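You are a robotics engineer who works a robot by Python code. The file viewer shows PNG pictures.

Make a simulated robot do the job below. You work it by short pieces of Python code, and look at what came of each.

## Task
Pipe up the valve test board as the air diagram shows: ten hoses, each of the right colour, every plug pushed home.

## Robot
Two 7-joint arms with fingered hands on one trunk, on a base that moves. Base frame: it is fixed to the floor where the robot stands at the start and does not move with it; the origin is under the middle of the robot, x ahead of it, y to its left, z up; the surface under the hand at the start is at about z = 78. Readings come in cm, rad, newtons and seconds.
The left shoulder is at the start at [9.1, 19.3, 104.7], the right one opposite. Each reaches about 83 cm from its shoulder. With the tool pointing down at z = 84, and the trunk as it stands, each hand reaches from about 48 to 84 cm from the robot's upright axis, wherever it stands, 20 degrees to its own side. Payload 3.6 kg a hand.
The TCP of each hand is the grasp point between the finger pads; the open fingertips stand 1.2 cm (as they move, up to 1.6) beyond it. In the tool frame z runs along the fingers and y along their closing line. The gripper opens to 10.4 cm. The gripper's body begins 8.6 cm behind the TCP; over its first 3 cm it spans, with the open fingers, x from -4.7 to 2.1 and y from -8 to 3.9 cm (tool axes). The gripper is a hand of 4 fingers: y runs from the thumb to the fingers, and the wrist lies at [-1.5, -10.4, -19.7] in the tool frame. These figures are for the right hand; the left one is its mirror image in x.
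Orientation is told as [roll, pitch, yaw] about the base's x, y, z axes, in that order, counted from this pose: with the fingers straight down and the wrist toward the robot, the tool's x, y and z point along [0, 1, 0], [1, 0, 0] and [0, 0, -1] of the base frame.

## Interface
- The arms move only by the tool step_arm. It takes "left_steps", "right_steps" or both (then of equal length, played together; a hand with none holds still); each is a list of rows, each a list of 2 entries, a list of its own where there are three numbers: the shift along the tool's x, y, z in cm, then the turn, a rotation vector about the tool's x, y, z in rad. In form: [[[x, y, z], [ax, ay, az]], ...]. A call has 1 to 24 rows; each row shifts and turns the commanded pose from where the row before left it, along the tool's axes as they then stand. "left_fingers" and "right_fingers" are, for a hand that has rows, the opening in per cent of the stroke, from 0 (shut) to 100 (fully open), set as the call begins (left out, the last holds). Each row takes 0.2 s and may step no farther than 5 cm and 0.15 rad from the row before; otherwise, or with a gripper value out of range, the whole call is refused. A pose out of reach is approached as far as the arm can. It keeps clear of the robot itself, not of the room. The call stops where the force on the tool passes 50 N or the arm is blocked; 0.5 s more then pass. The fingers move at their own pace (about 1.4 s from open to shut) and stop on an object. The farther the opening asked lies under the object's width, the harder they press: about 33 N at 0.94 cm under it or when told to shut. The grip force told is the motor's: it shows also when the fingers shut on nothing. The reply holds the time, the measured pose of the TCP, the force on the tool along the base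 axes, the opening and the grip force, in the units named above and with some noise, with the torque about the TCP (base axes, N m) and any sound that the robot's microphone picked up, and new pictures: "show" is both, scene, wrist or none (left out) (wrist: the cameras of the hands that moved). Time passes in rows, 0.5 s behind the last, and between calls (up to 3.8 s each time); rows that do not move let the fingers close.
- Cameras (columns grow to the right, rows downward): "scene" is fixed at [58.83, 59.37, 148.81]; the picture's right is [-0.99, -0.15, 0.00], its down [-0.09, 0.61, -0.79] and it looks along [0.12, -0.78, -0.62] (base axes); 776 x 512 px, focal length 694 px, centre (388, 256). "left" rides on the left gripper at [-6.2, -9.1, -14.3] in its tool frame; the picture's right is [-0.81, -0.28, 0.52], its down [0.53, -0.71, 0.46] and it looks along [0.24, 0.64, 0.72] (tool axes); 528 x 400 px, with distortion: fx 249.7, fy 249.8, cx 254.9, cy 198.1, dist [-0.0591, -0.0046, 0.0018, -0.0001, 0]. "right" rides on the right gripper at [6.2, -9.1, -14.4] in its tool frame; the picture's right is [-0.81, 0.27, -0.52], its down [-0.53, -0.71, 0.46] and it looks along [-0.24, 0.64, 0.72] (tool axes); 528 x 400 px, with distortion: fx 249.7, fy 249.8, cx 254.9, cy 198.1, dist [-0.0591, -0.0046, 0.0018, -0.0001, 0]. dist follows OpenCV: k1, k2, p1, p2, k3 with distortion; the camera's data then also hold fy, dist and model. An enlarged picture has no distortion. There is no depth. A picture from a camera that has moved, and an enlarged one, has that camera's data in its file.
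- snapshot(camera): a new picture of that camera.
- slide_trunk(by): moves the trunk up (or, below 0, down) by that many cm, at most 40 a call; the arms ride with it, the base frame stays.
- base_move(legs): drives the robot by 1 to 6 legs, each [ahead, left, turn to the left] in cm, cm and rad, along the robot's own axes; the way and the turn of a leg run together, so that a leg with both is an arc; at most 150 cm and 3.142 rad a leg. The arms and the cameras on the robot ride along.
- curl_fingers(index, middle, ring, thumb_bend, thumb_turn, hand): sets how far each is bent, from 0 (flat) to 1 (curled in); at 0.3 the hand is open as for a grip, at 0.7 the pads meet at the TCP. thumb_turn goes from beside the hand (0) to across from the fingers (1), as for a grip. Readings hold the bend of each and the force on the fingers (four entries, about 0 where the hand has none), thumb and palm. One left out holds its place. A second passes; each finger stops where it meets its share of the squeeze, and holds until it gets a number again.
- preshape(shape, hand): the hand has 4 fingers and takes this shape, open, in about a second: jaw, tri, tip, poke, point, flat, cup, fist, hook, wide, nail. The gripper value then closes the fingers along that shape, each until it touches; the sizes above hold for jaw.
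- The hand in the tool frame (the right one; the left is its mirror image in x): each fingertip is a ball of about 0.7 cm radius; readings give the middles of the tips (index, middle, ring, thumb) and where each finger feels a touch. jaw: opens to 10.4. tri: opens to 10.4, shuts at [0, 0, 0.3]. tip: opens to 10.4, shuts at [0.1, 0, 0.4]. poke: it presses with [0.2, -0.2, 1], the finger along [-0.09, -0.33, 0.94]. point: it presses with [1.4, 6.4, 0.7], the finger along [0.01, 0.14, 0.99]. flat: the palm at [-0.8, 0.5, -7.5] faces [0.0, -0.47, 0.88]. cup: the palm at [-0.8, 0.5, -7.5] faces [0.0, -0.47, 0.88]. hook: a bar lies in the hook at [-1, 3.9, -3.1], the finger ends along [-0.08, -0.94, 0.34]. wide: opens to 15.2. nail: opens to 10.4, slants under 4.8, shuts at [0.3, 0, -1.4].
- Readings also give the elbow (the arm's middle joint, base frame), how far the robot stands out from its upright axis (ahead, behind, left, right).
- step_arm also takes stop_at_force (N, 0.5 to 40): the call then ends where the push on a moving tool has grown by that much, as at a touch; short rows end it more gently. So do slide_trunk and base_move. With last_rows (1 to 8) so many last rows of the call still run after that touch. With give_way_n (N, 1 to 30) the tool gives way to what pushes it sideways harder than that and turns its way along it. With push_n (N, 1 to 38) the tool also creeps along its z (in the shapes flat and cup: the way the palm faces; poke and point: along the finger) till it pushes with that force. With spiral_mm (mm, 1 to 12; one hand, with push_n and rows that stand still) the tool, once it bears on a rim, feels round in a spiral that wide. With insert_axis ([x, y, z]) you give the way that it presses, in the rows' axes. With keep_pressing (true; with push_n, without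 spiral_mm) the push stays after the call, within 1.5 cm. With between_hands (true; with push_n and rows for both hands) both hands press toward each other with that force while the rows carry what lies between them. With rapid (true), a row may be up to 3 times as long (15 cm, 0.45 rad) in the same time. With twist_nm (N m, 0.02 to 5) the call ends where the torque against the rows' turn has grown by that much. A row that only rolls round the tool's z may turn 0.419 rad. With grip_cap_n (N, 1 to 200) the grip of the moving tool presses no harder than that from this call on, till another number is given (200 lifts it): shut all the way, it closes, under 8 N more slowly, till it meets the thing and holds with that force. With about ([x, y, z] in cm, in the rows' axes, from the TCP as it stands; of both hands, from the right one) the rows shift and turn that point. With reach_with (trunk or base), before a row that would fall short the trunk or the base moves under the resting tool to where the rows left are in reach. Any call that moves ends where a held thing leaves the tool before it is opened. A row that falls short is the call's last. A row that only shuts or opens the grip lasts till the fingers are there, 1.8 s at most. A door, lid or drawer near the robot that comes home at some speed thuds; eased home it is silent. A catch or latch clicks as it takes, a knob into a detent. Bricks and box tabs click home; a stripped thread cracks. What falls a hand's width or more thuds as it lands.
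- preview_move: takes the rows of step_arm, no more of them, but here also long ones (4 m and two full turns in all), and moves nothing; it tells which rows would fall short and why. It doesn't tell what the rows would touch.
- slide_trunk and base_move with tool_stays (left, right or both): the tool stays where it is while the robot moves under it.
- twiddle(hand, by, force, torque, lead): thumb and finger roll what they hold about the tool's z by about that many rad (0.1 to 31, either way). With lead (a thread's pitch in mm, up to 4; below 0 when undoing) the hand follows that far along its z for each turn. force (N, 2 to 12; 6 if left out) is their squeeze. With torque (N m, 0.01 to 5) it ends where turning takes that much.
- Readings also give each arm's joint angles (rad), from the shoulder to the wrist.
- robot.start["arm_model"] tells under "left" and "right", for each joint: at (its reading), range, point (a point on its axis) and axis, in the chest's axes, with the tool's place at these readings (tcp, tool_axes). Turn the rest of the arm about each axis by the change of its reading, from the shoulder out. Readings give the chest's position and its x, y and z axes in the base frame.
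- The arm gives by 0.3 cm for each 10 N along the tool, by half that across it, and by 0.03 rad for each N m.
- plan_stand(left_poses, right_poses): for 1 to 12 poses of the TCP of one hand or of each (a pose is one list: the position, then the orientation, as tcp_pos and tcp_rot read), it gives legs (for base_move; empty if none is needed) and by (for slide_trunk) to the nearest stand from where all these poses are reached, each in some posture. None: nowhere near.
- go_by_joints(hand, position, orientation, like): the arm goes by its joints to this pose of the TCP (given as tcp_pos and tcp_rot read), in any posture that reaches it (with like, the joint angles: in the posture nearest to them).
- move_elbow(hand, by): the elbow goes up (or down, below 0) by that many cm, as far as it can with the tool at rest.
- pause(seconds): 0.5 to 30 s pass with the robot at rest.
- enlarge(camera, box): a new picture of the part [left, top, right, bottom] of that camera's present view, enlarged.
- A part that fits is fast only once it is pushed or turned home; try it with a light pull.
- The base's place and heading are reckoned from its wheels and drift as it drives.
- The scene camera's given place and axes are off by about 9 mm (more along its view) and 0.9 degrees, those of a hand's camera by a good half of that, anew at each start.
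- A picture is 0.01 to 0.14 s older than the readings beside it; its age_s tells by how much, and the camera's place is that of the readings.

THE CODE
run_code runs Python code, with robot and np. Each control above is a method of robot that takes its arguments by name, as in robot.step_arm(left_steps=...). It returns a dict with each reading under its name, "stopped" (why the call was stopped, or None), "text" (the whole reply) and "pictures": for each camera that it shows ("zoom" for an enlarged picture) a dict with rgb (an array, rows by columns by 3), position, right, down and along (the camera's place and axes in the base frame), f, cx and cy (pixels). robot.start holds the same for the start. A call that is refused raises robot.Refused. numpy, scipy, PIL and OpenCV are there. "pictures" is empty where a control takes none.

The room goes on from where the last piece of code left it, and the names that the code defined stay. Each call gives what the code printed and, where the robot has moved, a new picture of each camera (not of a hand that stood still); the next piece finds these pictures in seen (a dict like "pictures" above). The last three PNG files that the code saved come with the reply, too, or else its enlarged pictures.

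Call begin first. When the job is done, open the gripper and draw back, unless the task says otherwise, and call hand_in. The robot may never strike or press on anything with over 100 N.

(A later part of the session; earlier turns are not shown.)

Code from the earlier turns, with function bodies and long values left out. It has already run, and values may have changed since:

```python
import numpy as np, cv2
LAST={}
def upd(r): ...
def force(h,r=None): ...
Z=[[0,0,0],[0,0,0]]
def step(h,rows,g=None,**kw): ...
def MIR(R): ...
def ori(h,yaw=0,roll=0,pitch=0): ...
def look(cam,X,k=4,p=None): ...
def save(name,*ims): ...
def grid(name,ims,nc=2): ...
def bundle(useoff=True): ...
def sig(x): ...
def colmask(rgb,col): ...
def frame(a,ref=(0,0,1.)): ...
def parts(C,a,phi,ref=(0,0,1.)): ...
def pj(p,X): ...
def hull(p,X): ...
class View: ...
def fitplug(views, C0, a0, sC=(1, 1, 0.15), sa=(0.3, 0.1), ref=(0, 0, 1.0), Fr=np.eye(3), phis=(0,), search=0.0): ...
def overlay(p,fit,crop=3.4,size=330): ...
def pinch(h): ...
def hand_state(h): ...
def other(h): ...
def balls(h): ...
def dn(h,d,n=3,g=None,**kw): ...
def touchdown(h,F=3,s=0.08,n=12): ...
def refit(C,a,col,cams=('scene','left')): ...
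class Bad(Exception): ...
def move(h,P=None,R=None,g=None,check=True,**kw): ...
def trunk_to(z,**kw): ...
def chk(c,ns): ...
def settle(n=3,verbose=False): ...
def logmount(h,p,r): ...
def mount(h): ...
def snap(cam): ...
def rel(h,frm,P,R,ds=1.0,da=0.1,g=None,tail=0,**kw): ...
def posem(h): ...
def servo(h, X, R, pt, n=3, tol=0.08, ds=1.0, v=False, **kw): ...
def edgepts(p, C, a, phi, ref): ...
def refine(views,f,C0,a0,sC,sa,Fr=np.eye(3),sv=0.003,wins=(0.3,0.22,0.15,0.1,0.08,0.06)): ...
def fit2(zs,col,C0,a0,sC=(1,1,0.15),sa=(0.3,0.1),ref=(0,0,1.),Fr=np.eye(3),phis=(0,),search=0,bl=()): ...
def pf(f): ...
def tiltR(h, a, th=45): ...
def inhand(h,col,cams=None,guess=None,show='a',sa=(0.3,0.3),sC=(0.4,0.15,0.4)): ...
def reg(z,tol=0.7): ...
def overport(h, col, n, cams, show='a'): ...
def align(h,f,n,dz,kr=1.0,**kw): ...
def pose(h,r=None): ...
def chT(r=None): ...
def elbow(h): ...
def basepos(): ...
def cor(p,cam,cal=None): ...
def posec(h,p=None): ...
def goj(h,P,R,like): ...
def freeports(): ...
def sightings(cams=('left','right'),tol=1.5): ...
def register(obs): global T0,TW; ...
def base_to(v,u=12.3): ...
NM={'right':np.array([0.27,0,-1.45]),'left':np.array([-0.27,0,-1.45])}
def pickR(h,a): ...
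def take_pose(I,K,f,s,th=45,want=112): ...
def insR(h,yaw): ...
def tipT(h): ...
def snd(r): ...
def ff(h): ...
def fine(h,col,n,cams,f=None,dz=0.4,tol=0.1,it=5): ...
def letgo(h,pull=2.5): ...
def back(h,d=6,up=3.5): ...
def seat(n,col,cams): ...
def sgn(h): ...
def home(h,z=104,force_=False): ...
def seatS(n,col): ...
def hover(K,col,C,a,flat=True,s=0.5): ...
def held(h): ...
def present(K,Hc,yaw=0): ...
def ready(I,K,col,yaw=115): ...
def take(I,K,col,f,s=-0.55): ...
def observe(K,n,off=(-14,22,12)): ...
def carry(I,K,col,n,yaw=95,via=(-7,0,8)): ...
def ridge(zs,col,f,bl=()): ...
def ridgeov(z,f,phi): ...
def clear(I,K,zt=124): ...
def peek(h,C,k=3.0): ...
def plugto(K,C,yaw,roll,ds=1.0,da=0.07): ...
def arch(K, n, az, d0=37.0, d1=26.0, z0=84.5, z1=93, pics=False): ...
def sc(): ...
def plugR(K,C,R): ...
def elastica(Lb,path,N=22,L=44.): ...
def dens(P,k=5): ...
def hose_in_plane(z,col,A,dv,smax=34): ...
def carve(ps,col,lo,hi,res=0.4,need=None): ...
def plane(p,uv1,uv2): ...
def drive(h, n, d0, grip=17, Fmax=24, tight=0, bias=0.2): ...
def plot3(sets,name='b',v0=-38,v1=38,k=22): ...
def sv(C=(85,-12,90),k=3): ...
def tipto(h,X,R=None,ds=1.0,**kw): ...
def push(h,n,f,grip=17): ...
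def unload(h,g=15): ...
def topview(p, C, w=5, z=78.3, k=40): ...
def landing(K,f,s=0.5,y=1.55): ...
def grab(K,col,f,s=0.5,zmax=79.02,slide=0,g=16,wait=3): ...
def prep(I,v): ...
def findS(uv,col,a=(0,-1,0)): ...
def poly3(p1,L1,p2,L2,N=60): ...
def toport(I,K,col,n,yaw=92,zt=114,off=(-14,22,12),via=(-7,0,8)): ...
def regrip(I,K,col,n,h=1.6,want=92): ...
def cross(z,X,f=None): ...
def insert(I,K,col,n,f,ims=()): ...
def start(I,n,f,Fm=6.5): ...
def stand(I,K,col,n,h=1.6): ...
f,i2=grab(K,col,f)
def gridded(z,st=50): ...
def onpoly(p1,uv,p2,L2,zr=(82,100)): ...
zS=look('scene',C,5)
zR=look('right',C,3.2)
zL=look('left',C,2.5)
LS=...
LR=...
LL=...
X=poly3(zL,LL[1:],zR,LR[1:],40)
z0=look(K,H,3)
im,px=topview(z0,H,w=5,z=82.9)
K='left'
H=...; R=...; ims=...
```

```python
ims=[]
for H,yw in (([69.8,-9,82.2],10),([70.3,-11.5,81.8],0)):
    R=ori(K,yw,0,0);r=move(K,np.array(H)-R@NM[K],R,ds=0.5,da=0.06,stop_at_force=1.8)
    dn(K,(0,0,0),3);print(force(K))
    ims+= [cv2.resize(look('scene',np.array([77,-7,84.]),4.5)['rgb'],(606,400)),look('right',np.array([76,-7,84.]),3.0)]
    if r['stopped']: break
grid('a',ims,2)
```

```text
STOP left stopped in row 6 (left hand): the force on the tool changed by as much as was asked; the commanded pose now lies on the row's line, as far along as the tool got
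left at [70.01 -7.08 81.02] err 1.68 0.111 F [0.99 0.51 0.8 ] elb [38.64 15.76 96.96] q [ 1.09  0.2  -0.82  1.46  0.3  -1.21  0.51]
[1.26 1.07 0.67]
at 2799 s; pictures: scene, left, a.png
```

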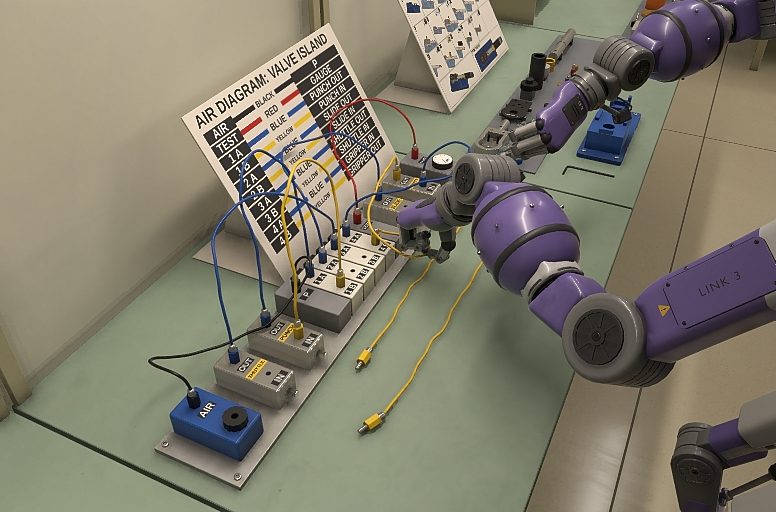

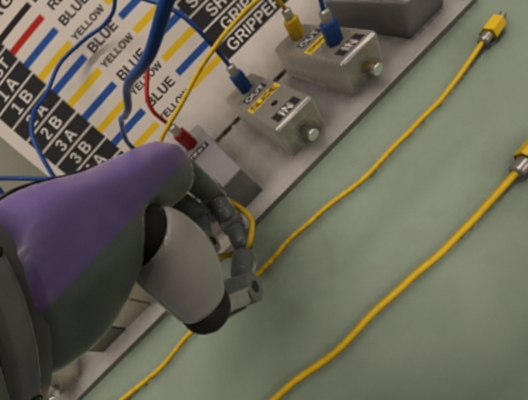

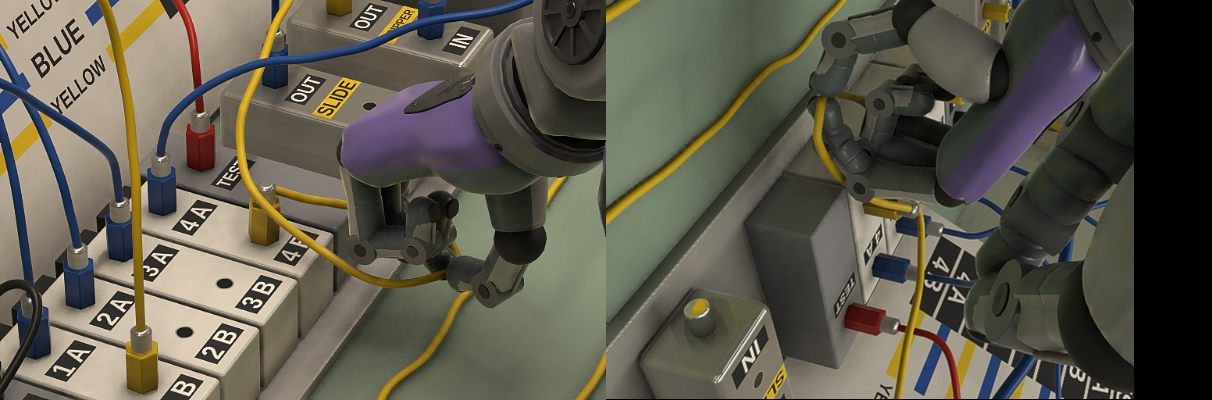

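```python
dn(K,(0.7,-0.8,-0.3),3);print(force(K))
upd(robot.pause(seconds=3))
step(K,[Z]*3,g=22)
P,R=pose(K);move(K,P+[-1.0,0,3.5],R,ds=1.0,stop_at_force=2.5)
i0=snap(K)
move(K,[63,4,95],ori(K,25,-5,0),ds=1.5,stop_at_force=3)
upd(robot.pause(seconds=3))
save('a',look('scene',np.array([78,-6,85.]),4.5))
save('b',i0,look('left',np.array([77,-5,84.]),2.5),look('right',np.array([77,-5,84.]),3))
```

```text
[1.38 1.04 0.76]
left at [69.65 -7.77 84.22] err 0.12 0.002 F [0.06 1.17 0.5 ] elb [39.48 15.62 97.34] q [ 1.12  0.19 -0.8   1.52  0.3  -1.31  0.52]
left at [62.98  3.81 94.78] err 0.29 0.008 F [-1.3  -0.19 -0.2 ] elb [ 37.3   26.91 100.34] q [ 1.1   0.56 -0.63  2.06  0.61 -1.59  0.38]
at 2817 s; pictures: scene, left, a.png, b.png
```

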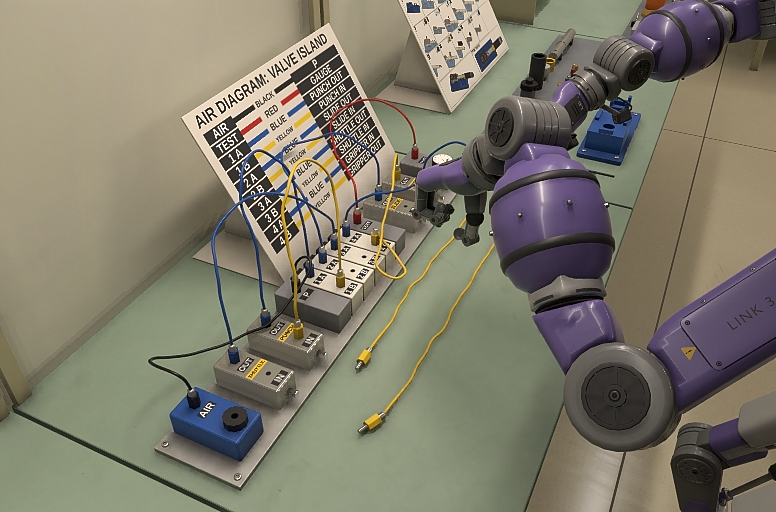

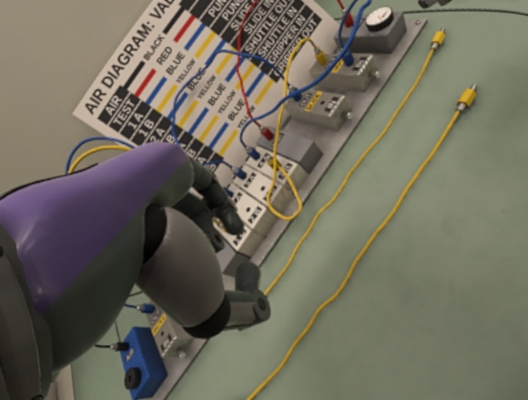

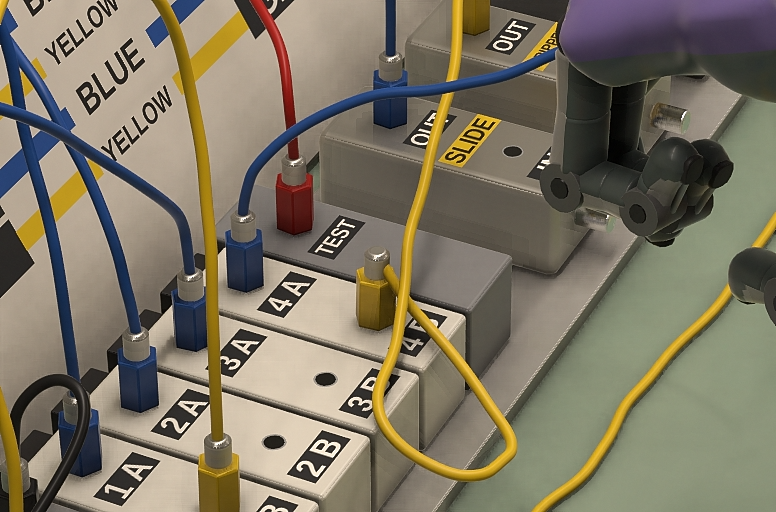

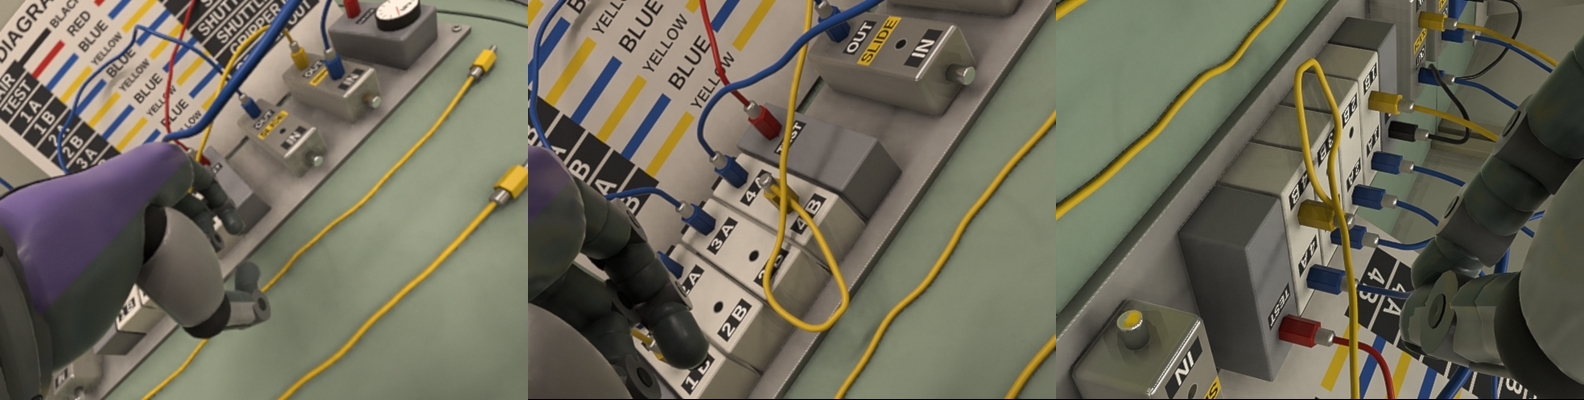

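```python
K,I='left','right';col='y'
move(I,[60,-25,102],ori(I,60,-20,0),quiet=True)
home(K,102);home(I,102);trunk_to(124)
g,im=findS((364,358),col,a=(0,1,0))
prep(I,5)
f,i1=hover(K,col,g['C'],g['a'])
save('a',im,*i1,landing(K,f))
```

```text
trunk [12.78, -12.21, 124.08] None
scene C [70.28 14.35 78.6 ] a [-0.  1.  0.] phi 0.07 inl [51.] off [0.]
left at [70.46 16.26 80.41] err 0.20 0.005 F [-0.1  -0.35  0.2 ] elb [ 32.92  26.94 101.17] q [ 0.9   0.57 -0.6   1.44  0.45 -1.02  0.47]
plug C [70.23 14.41 78.6 ] a [-0.  1. -0.] phi 0.07 inl [50.] off [0.]
at 2831 s; pictures: scene, right, left, a.png
```

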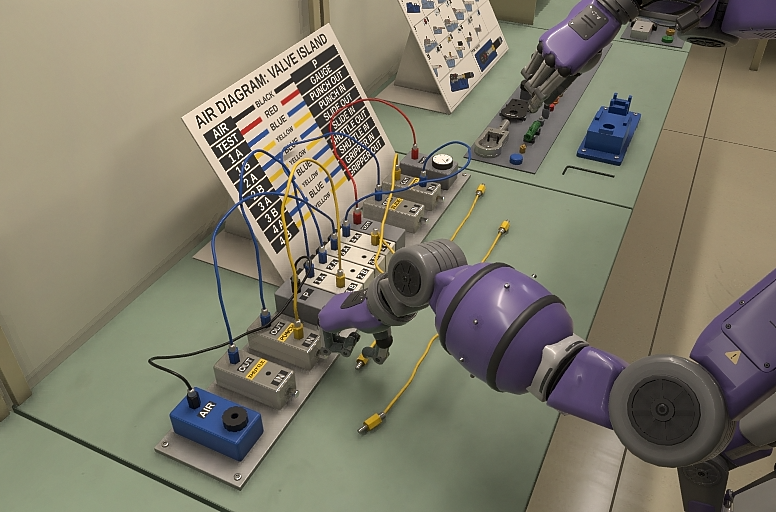

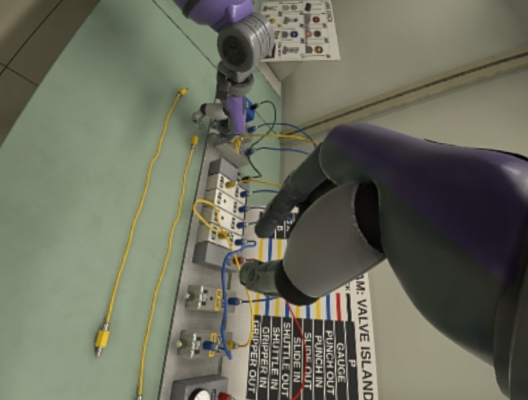

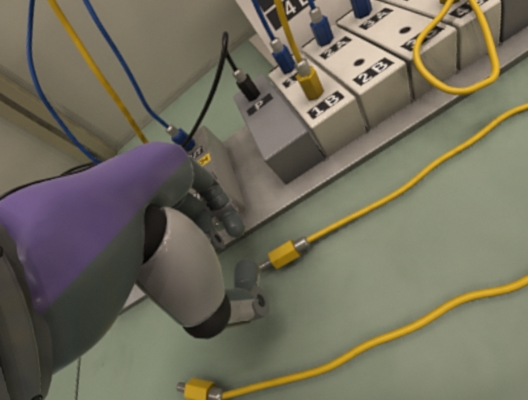

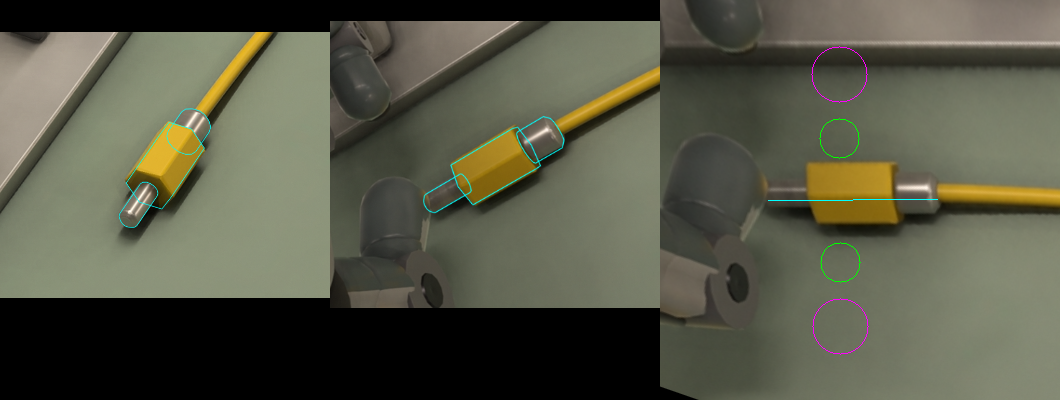

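```python
f,i2=grab(K,col,f,g=15)
save('a',*i2,snap(K))
```

```text
STOP left stopped in row 2 (left hand): the force on the tool changed by as much as was asked; the commanded pose now li
down [0.09 0.79 2.35] closed [0.19 0.8  1.55] z 80.15 (0.1, 0.0) None
Traceback (most recent call last):
  File "code242", line 1, in <module>
    f,i2=grab(K,col,f,g=15)
         ~~~~^^^^^^^^^^^^^^
Bad: poor grip
at 2839 s; pictures: scene, left, a.png
```

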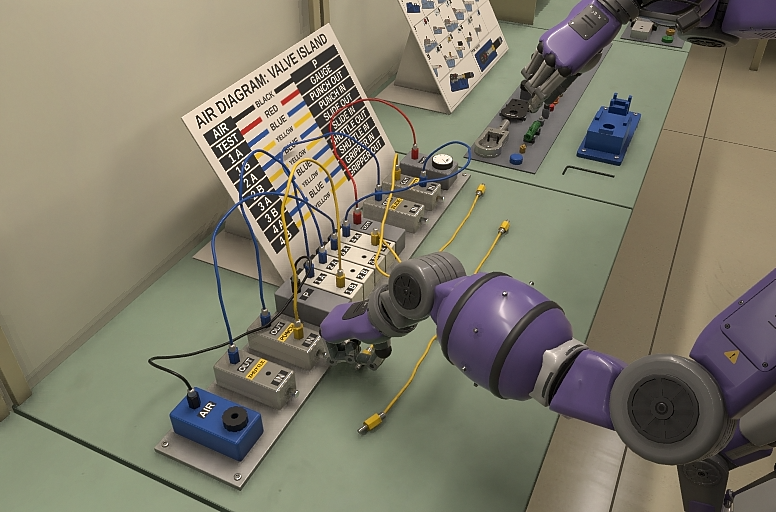

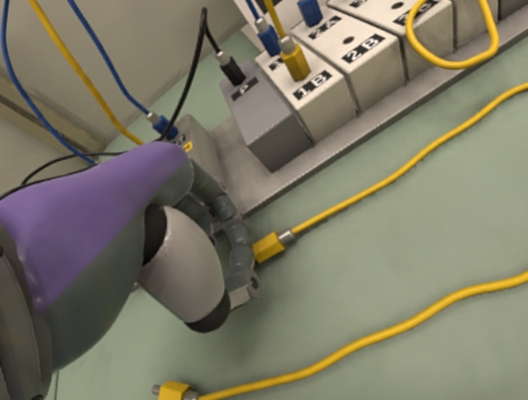

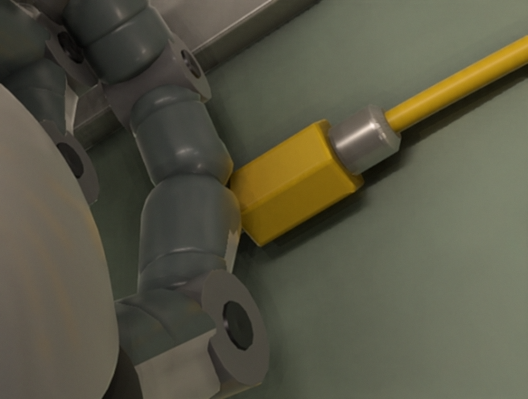

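```python
hand_state(K);print(LAST[K+'_fingertips'],[l for l in LAST['text'].split('\n') if 'touch' in l])
i0=look('scene',np.array([73,17,80.]),9);i1_=look('right',np.array([73,17,80.]),7)
dn(K,(-0.3,0,1.2),1);dn(K,(-2.5,0,2.5),1)
save('a',i0,i1_);save('b',look('scene',np.array([74,19,80.]),8),look(K,np.array([72,15,79.]),2.5))
```

```text
left pinch [70.41 15.71 80.15] w 0.02 gf 4.5 ff [0.1, 0.0, 0.1, 0.1, 0.0, 0.1] F [-0.04 -0.07  0.45] tips [-0.5, 0.38, -1.55] [-0.25, -0.69, -1.65]
[[-0.5, 0.38, -1.55], [0.83, -0.34, -5.63], [2.57, -0.44, -6.33], [-0.25, -0.69, -1.65]] []
at 2840 s; pictures: scene, left, a.png, b.png
```

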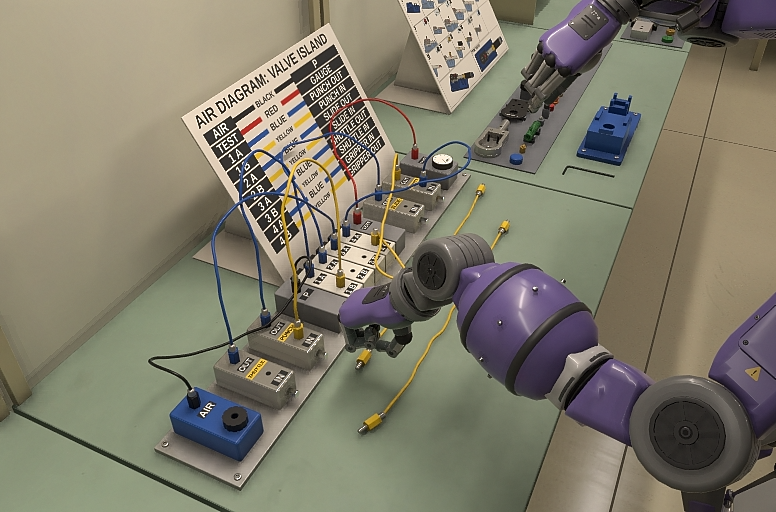

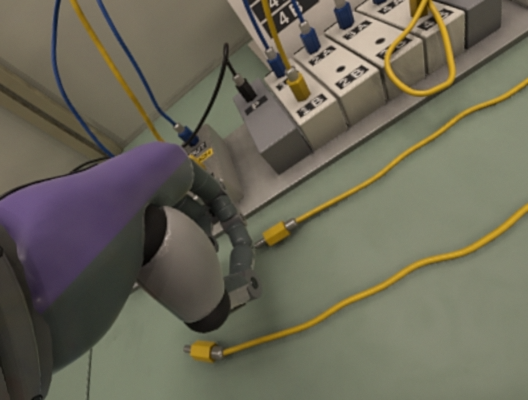

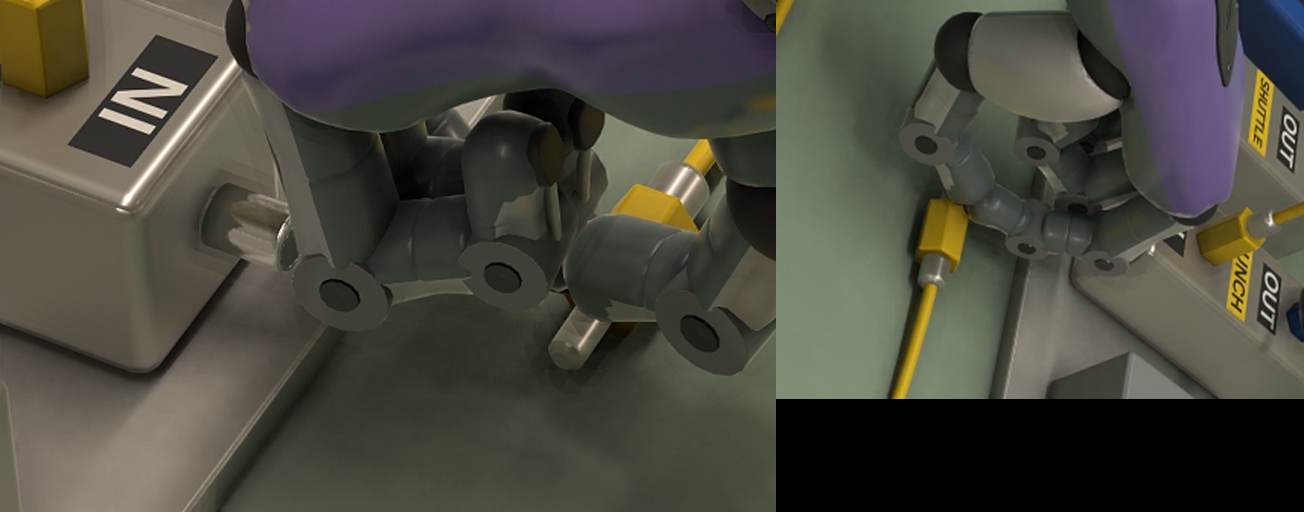

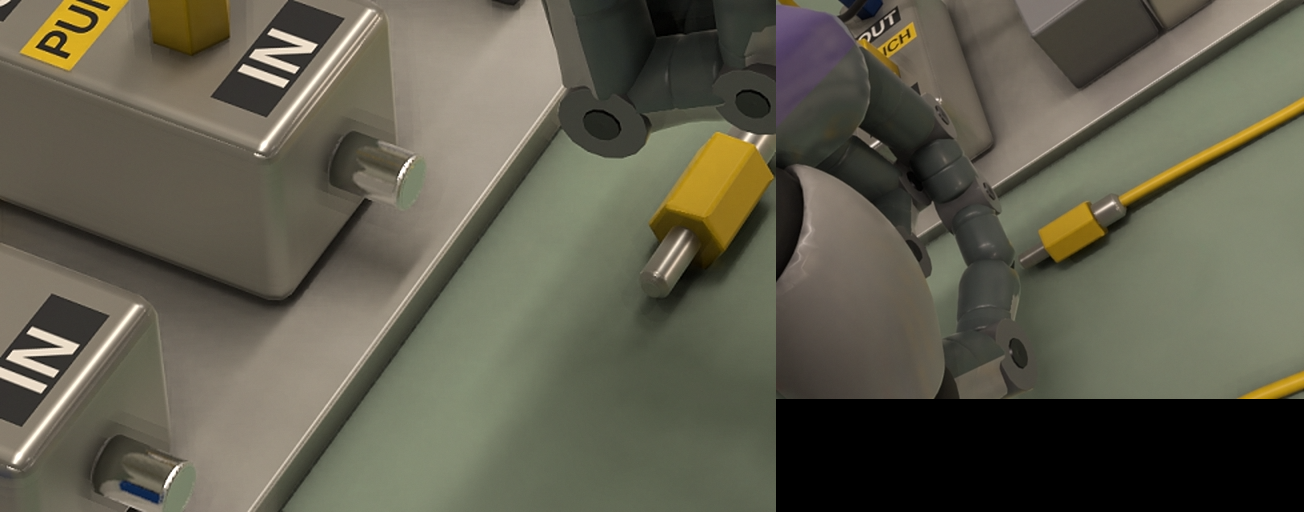

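```python
R=pickR(K,f['a']);G=f['C']-0.7*f['a']
step(K,[Z]*2,g=15)
move(K,G+[-0.3,0,5.5]-R@NM[K],R,quiet=True)
r=move(K,G+[-0.3,0,2.2]-R@NM[K],R,ds=0.7,stop_at_force=3)
if not r['stopped']:
    servo(K,G+[-0.15,0,0.75],R,NM[K],n=2,tol=0.15,stop_at_force=3)
    touchdown(K,2.5);hand_state(K)
save('a',look(K,G,3),look('right',np.array([73,15,80.]),7))
```

```text
left at [69.88 14.13 79.06] err 0.34 0.006 F [ 0.18 -0.26 -0.1 ] elb [ 32.56  25.6  100.27] q [ 0.86  0.53 -0.6   1.44  0.39 -1.02  0.51]
left pinch [69.99 13.64 78.74] w 1.47 gf 0.1 ff [4.4, 0.0, 0.1, 0.0, 0.4, 0.0] F [-2.17  0.19  3.1 ] tips [-0.29, 1.46, -1.35] [-0.35, -1.6, -1.5]
at 2851 s; pictures: scene, left, a.png
```

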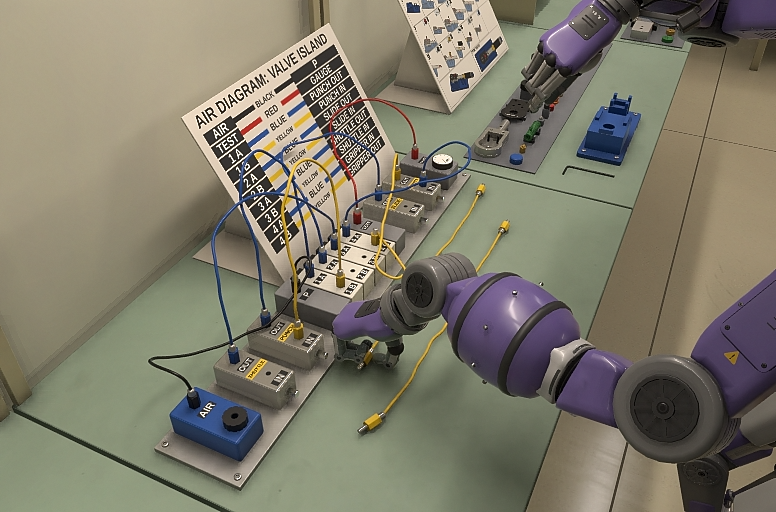

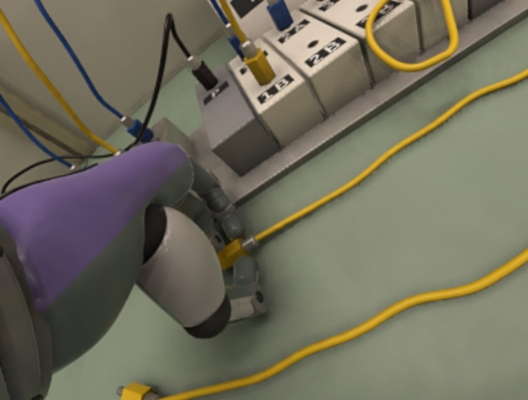

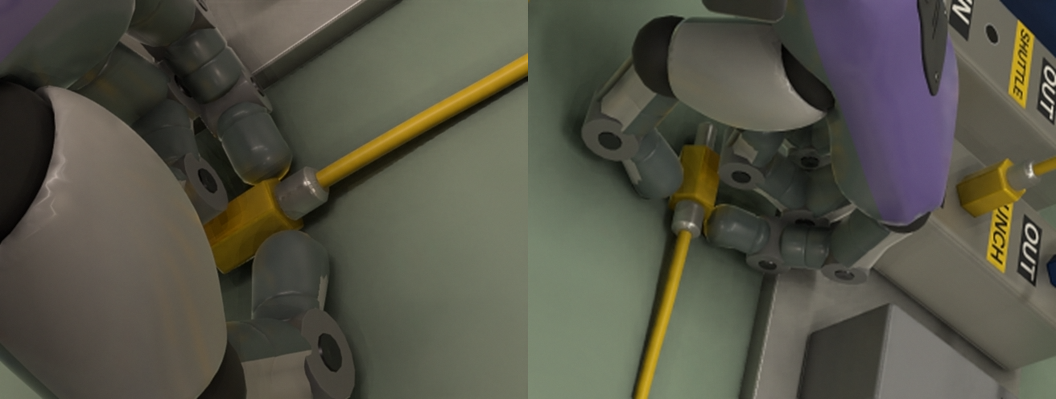

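```python
dn(K,(-0.15,0,0.08),1)
step(K,[Z]*6,g=0,grip_cap_n=4);hand_state(K)
for i in range(3): dn(K,(-0.9,0,0.03),0)
dn(K,(0,0,0),2);hand_state(K)
touchdown(K,1.5)
step(K,[Z]*3,g=17)
dn(K,(0,0,1.5),0);dn(K,(0,1.5,1.5),1)
C=f['C']+[-2.8,0,0];z=look(K,C,3.8)
f=fit2([z],col,C,f['a'],sC=(1,1,.03),sa=(.3,.03),bl=balls(K),search=0.8);print(pf(f))
save('a',overlay(z,f,crop=4.5),landing(K,f))
```

```text
left pinch [69.95 13.63 78.81] w 1.14 gf 3.5 ff [3.0, 0.0, 0.1, 0.0, 2.9, 0.0] F [-0.34 -0.08  0.56] tips [-0.33, 1.2, -1.31] [-0.2, -1.24, -1.49]
left pinch [67.18 13.64 78.79] w 1.13 gf 4.4 ff [2.9, 0.0, 0.0, 0.0, 2.6, 0.0] F [ 0.04 -0.46 -0.3 ] tips [-0.33, 1.2, -1.31] [-0.22, -1.41, -1.45]
C [67.24 14.36 78.6 ] a [-0.02  1.    0.  ] phi 0.07 inl [38.] off [0.]
at 2861 s; pictures: scene, left, a.png
```

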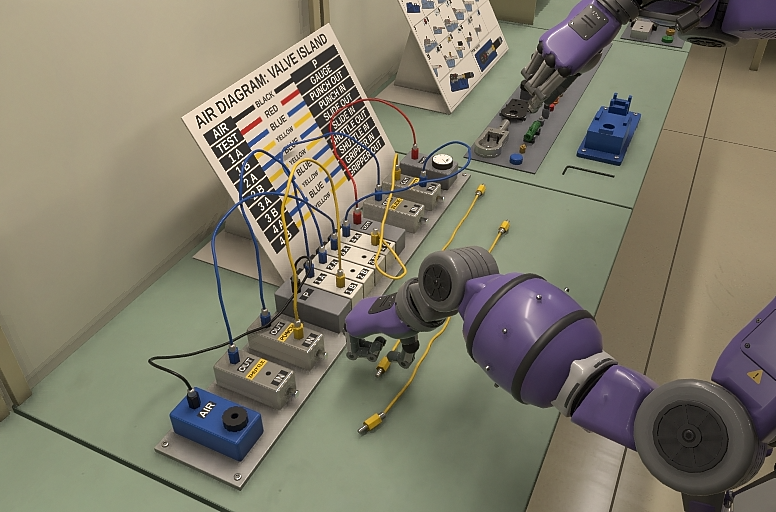

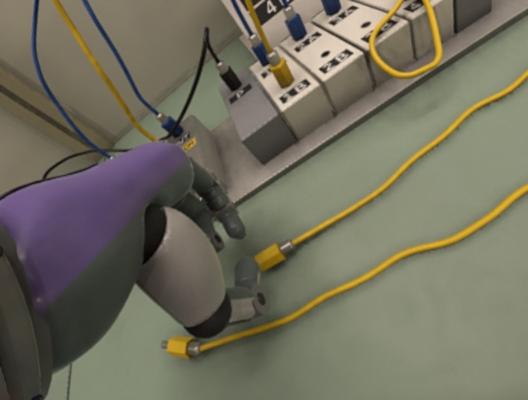

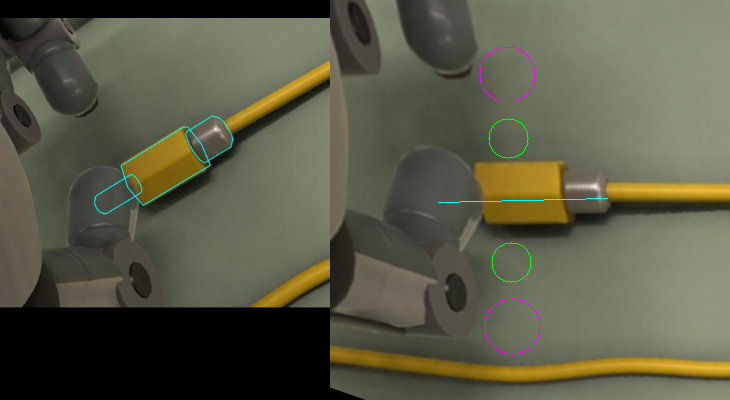

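```python
f,i2=grab(K,col,f,g=15)
present(K,(61,1,93))
f,i3=ready(I,K,col)
save('a',*i2,*i3)
```

```text
down [0.09 0.11 0.17] closed [0.15 0.02 0.17] z 78.77 (5.8, 3.7) None
held (3.3, 3.0) [-0.34, 1.28, -1.45] [-0.32, -1.31, -1.53]
inhand C [-0.78 -0.06 -1.46] a [ 1.    0.   -0.05] theta -92.7 tip [ 1.52 -0.05 -1.57] phi 0.42 [40.] [0.]
left at [61.04 -0.38 92.24] err 0.09 0.007 F [0.14 0.57 0.5 ] elb [21.68 19.71 93.85] q [ 0.43  0.28 -0.08  1.53  1.85 -0.87  0.  ]
right at [ 56.91  -0.67 100.05] err 0.44 0.005 F [ 0.39  0.43 -0.1 ] elb [ 39.96 -41.94 107.03] q [ 1.27  0.58 -1.09  2.1   1.04 -0.93 -0.95]
inhand C [-0.69  0.05 -1.2 ] a [ 0.99  0.02 -0.11] theta -96.6 tip [ 1.6   0.09 -1.47] phi 0.45 [45. 46.] [0.   0.05]
at 2889 s; pictures: scene, right, left, a.png
```

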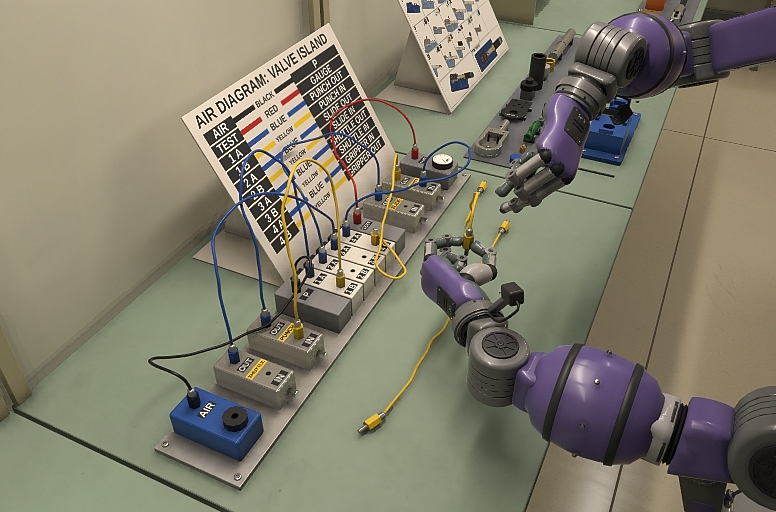

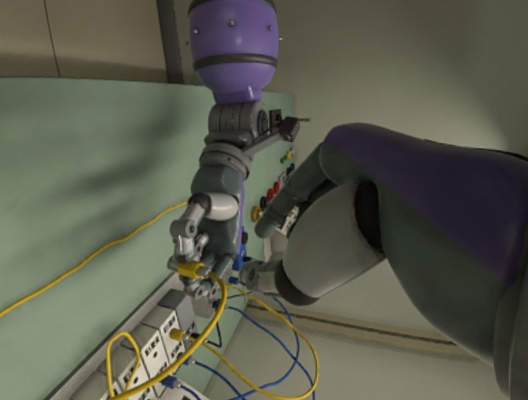

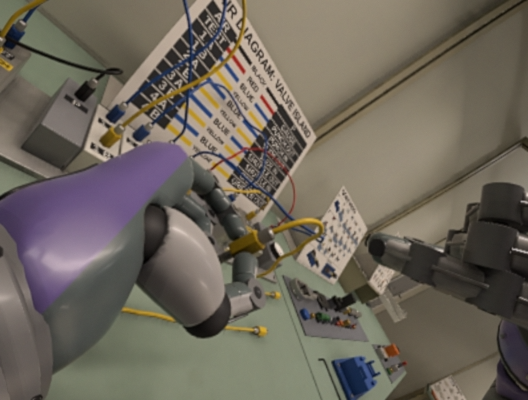

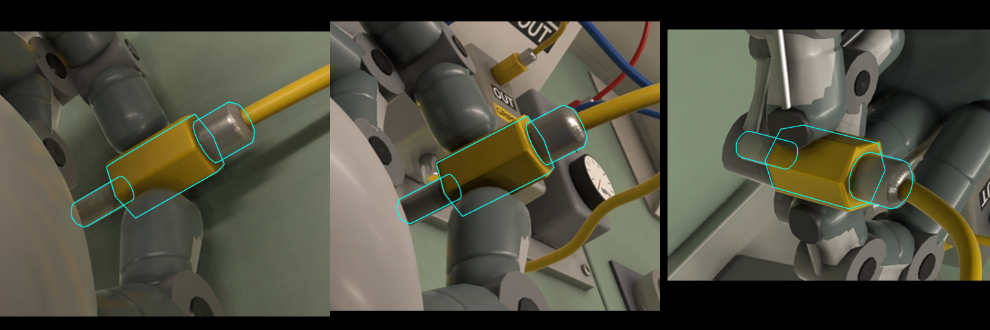

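```python
f,ims=take(I,K,col,f)
grid('a',ims,3)
```

```text
take angle 94
offset in tool [ 0.1   0.03 -0.04] a [0.71 0.02 0.7 ] [42. 18.]
closed (5.3, 5.3) [0.04, 1.27, 0.44] [0.01, -1.07, 0.29] K (3.2, 2.5)
inhand C [0.51 0.1  0.77] a [ 0.7  -0.04  0.72] theta 44.2 tip [2.11 0.01 2.42] phi 0.91 [40. 30.] [0.   0.04]
at 2899 s; pictures: scene, right, left, a.png
```

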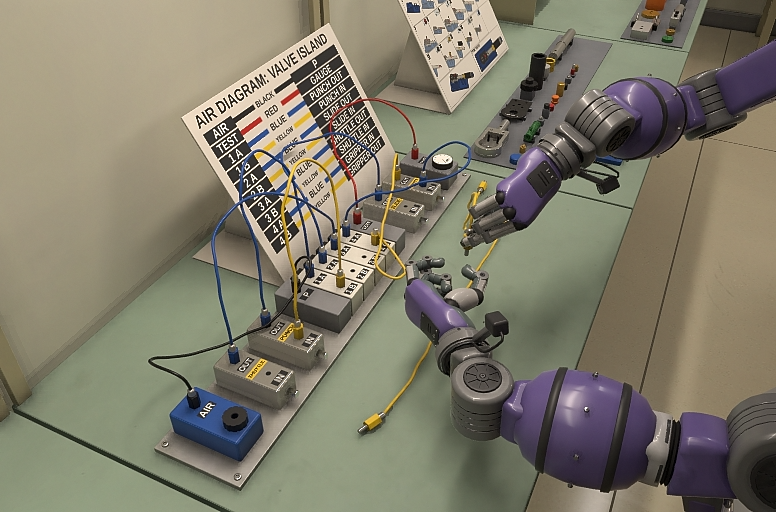

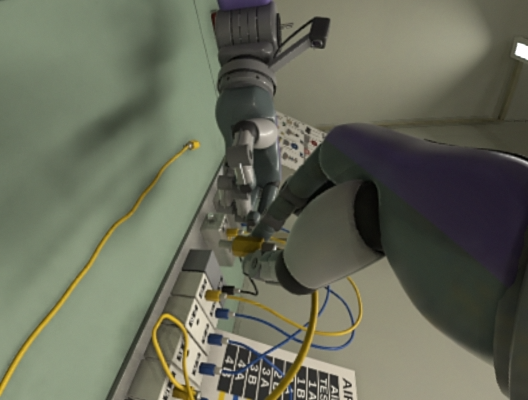

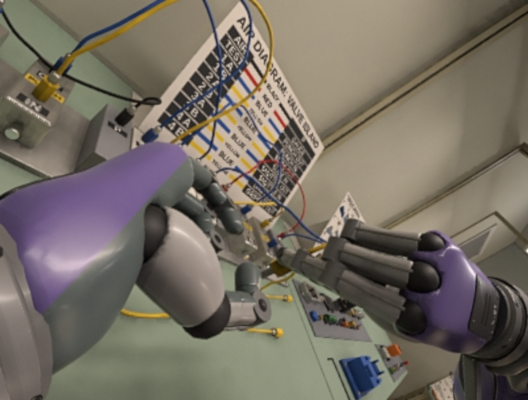

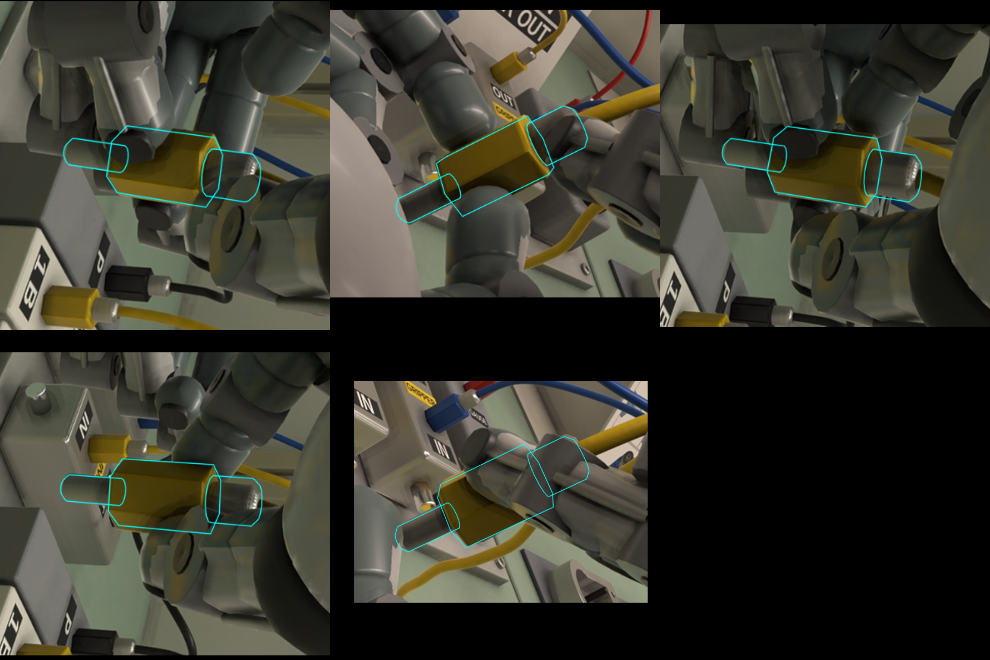

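```python
n='2B'
f,i1=toport(I,K,col,n,yaw=88,zt=114,off=(-13,22,12))
save('a',*i1)
```

```text
left at [61.03 19.85 96.56] err 0.54 0.002 F [-0.23 -0.28  0.1 ] elb [ 26.89  33.72 104.12] q [ 0.71  0.81 -0.06  1.4   1.81 -1.32 -0.06]
left at [65.51 24.34 94.63] err 0.28 0.004 F [-0.38 -0.12  0.2 ] elb [ 23.62  34.26 103.14] q [ 0.56  0.82  0.03  1.58  1.73 -1.15 -2.23]
trunk [15.3, -12.86, 113.89] None
right at [78.13  2.21 89.02] err 0.30 0.006 F [ 0.06 -1.24 -0.2 ] elb [ 47.09 -29.78  96.64] q [ 1.51  0.17 -0.95  1.42  0.72 -0.91 -0.81]
tip-port [-0.17 -0.17  0.96] a [-0.    0.05 -1.  ] inl [43. 33.] off [0.   0.05] reg [True, True] dP [ 0.03 -0.06 -0.04] HOLD [0.59 0.09 0.77] [0.7  0.01 0.71]
at 2917 s; pictures: scene, right, left, a.png
```

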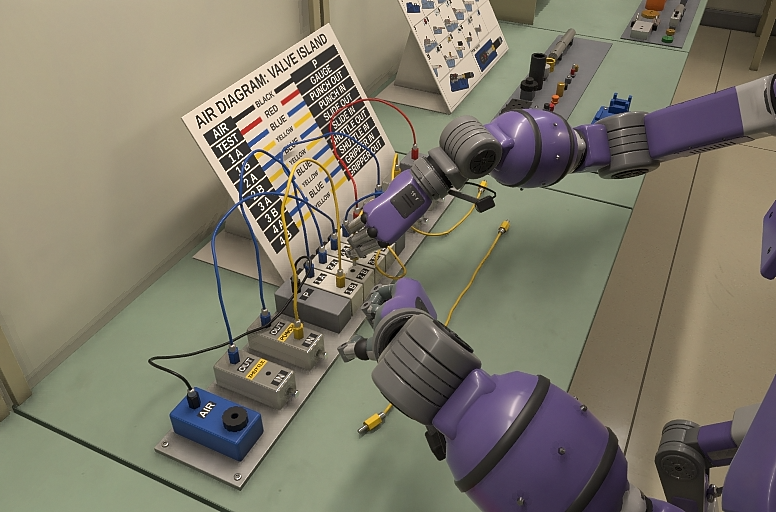

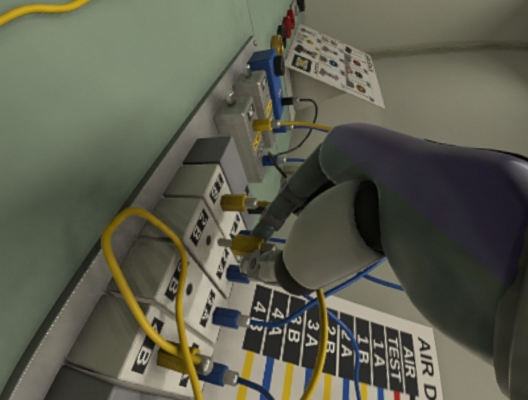

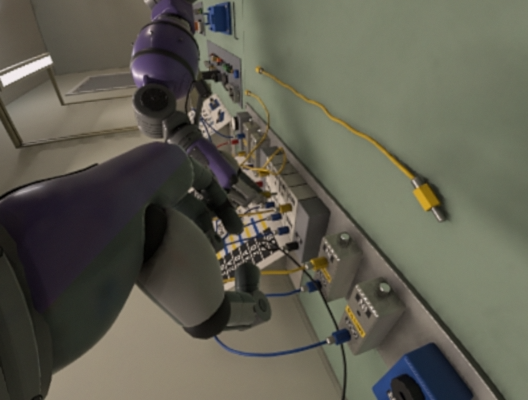

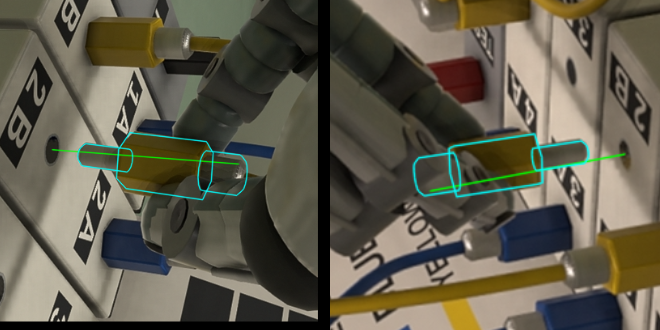

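```python
ims=insert(I,K,col,n,f,i1)
save('a',*ims,seatS(n,col))
```

```text
tip-port [0.04 0.08 0.67] a [-0.01  0.02 -1.  ] inl [47. 31.] off [0.   0.07] reg [True, True] dP [ 0.03 -0.09 -0.1 ] HOLD [0.58 0.03 0.72] [0.71 0.03 0.7 ]
tip-port [-0.14  0.07  0.55] a [-0.03  0.02 -1.  ] inl [43. 31.] off [0.   0.02] reg [True, True] dP [ 0.04 -0.06 -0.03] HOLD [0.55 0.07 0.79] [0.72 0.03 0.69]
tip-port [-0.16  0.    0.41] a [-0.04  0.01 -1.  ] inl [43. 30.] off [0.   0.02] reg [True, True] dP [-0.05  0.02 -0.06] HOLD [0.56 0.05 0.78] [0.73 0.02 0.68]
tip-port [ 0.19 -0.04  0.47] a [ 0.02 -0.01 -1.  ] inl [45. 32.] off [0.   0.07] reg [True, True] dP [ 0.08 -0.16 -0.11] HOLD [0.56 0.08 0.76] [0.71 0.01 0.7 ]
tip-port [0.08 0.03 0.43] a [ 0.01  0.   -1.  ] inl [41. 31.] off [0.   0.07] reg [True, True] dP [ 0.14 -0.17 -0.02] HOLD [0.55 0.07 0.78] [0.72 0.02 0.69]
enter -0.31:-0.4(-0,0) -0.11:-0.3(0,0) -0.15:0.1(-0,-0) 0.08:0.1(-0,-0) 0.28:0.3(0,1) 0.32:2.1(-0,1) 0.50:2.7(0,1)
drive 0.64:4.5(0,0) 0.78:3.9(0,1) 0.83:5.1(0,1) 0.85:5.3(-0,0) 0.99:7.1(-0,0) 1.06:8.8(-0,0) 1.09:9.4(0,1) 1.09:10.5(0,1) 1.34:9.5(0,1)* 1.59:9.6(-0,2) 1.60:11.0(1,2) 1.63:12.1(-0,2) 1.65:14.6(-1,-0) 1.63:14.0(-2,1) 1.63:13.8(1,3) 1.67:16.1(2,3) 1.67:16.9(-1,2) snap 1 [0.12, 1.15, 0.4] [-0.13, -0.95, 0.32]
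seat 2B hex centre over the port [-0.01  0.01  0.97] [39. 52.]
seat (scene) 2B [0.   0.   0.95] [44.]
at 2945 s; pictures: scene, right, a.png
```

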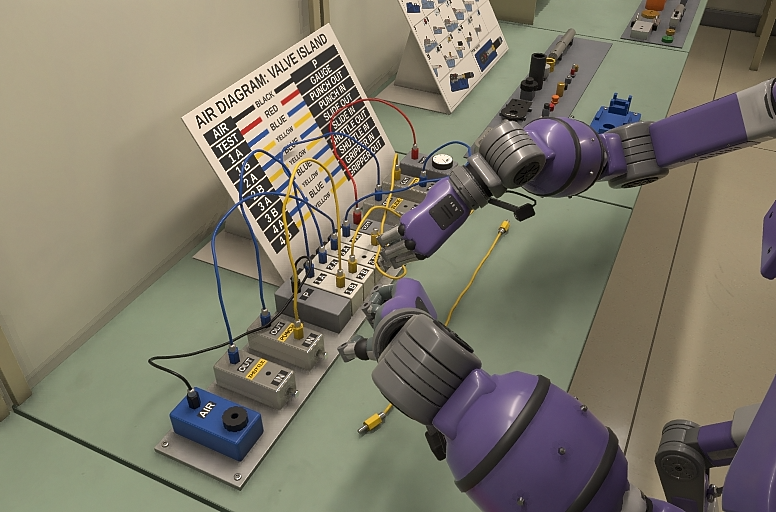

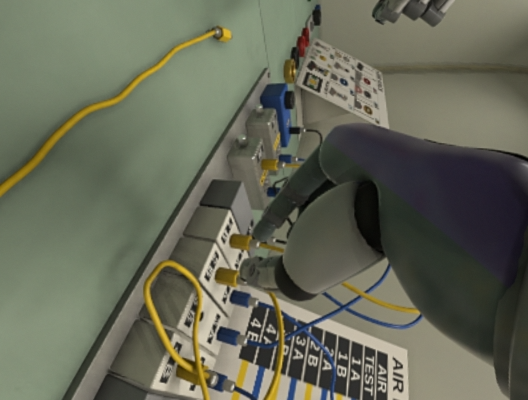

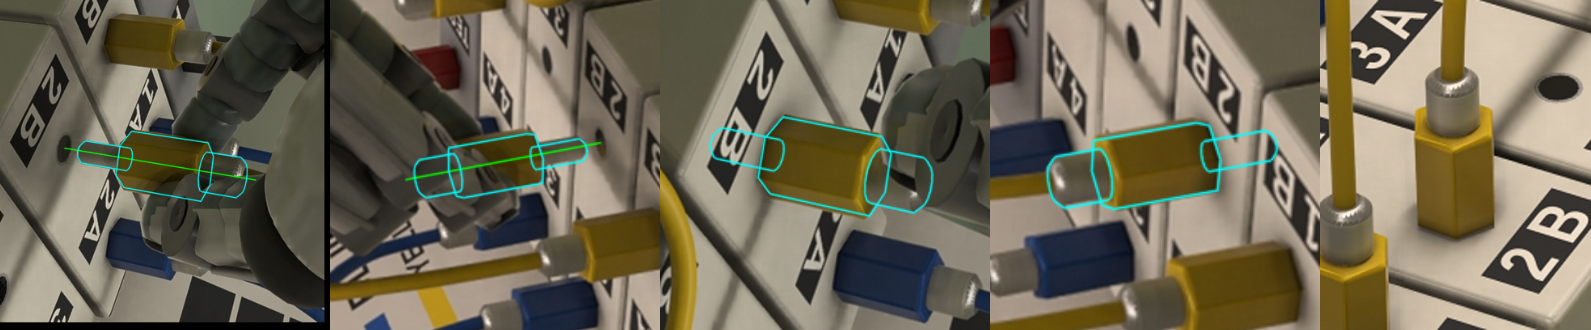

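```python
clear(I,K,124)
save('a',look('scene',np.array([76,-16,84.]),3.2))
```

```text
right at [ 57.02 -36.66 101.67] err 0.59 0.006 F [ 0.17  0.47 -0.5 ] elb [ 26.   -57.33 106.69] q [ 0.86  1.33  0.11  2.13  1.54 -1.38  0.51]
trunk [12.69, -12.18, 124.19] None
at 2959 s; pictures: scene, right, left, a.png
```

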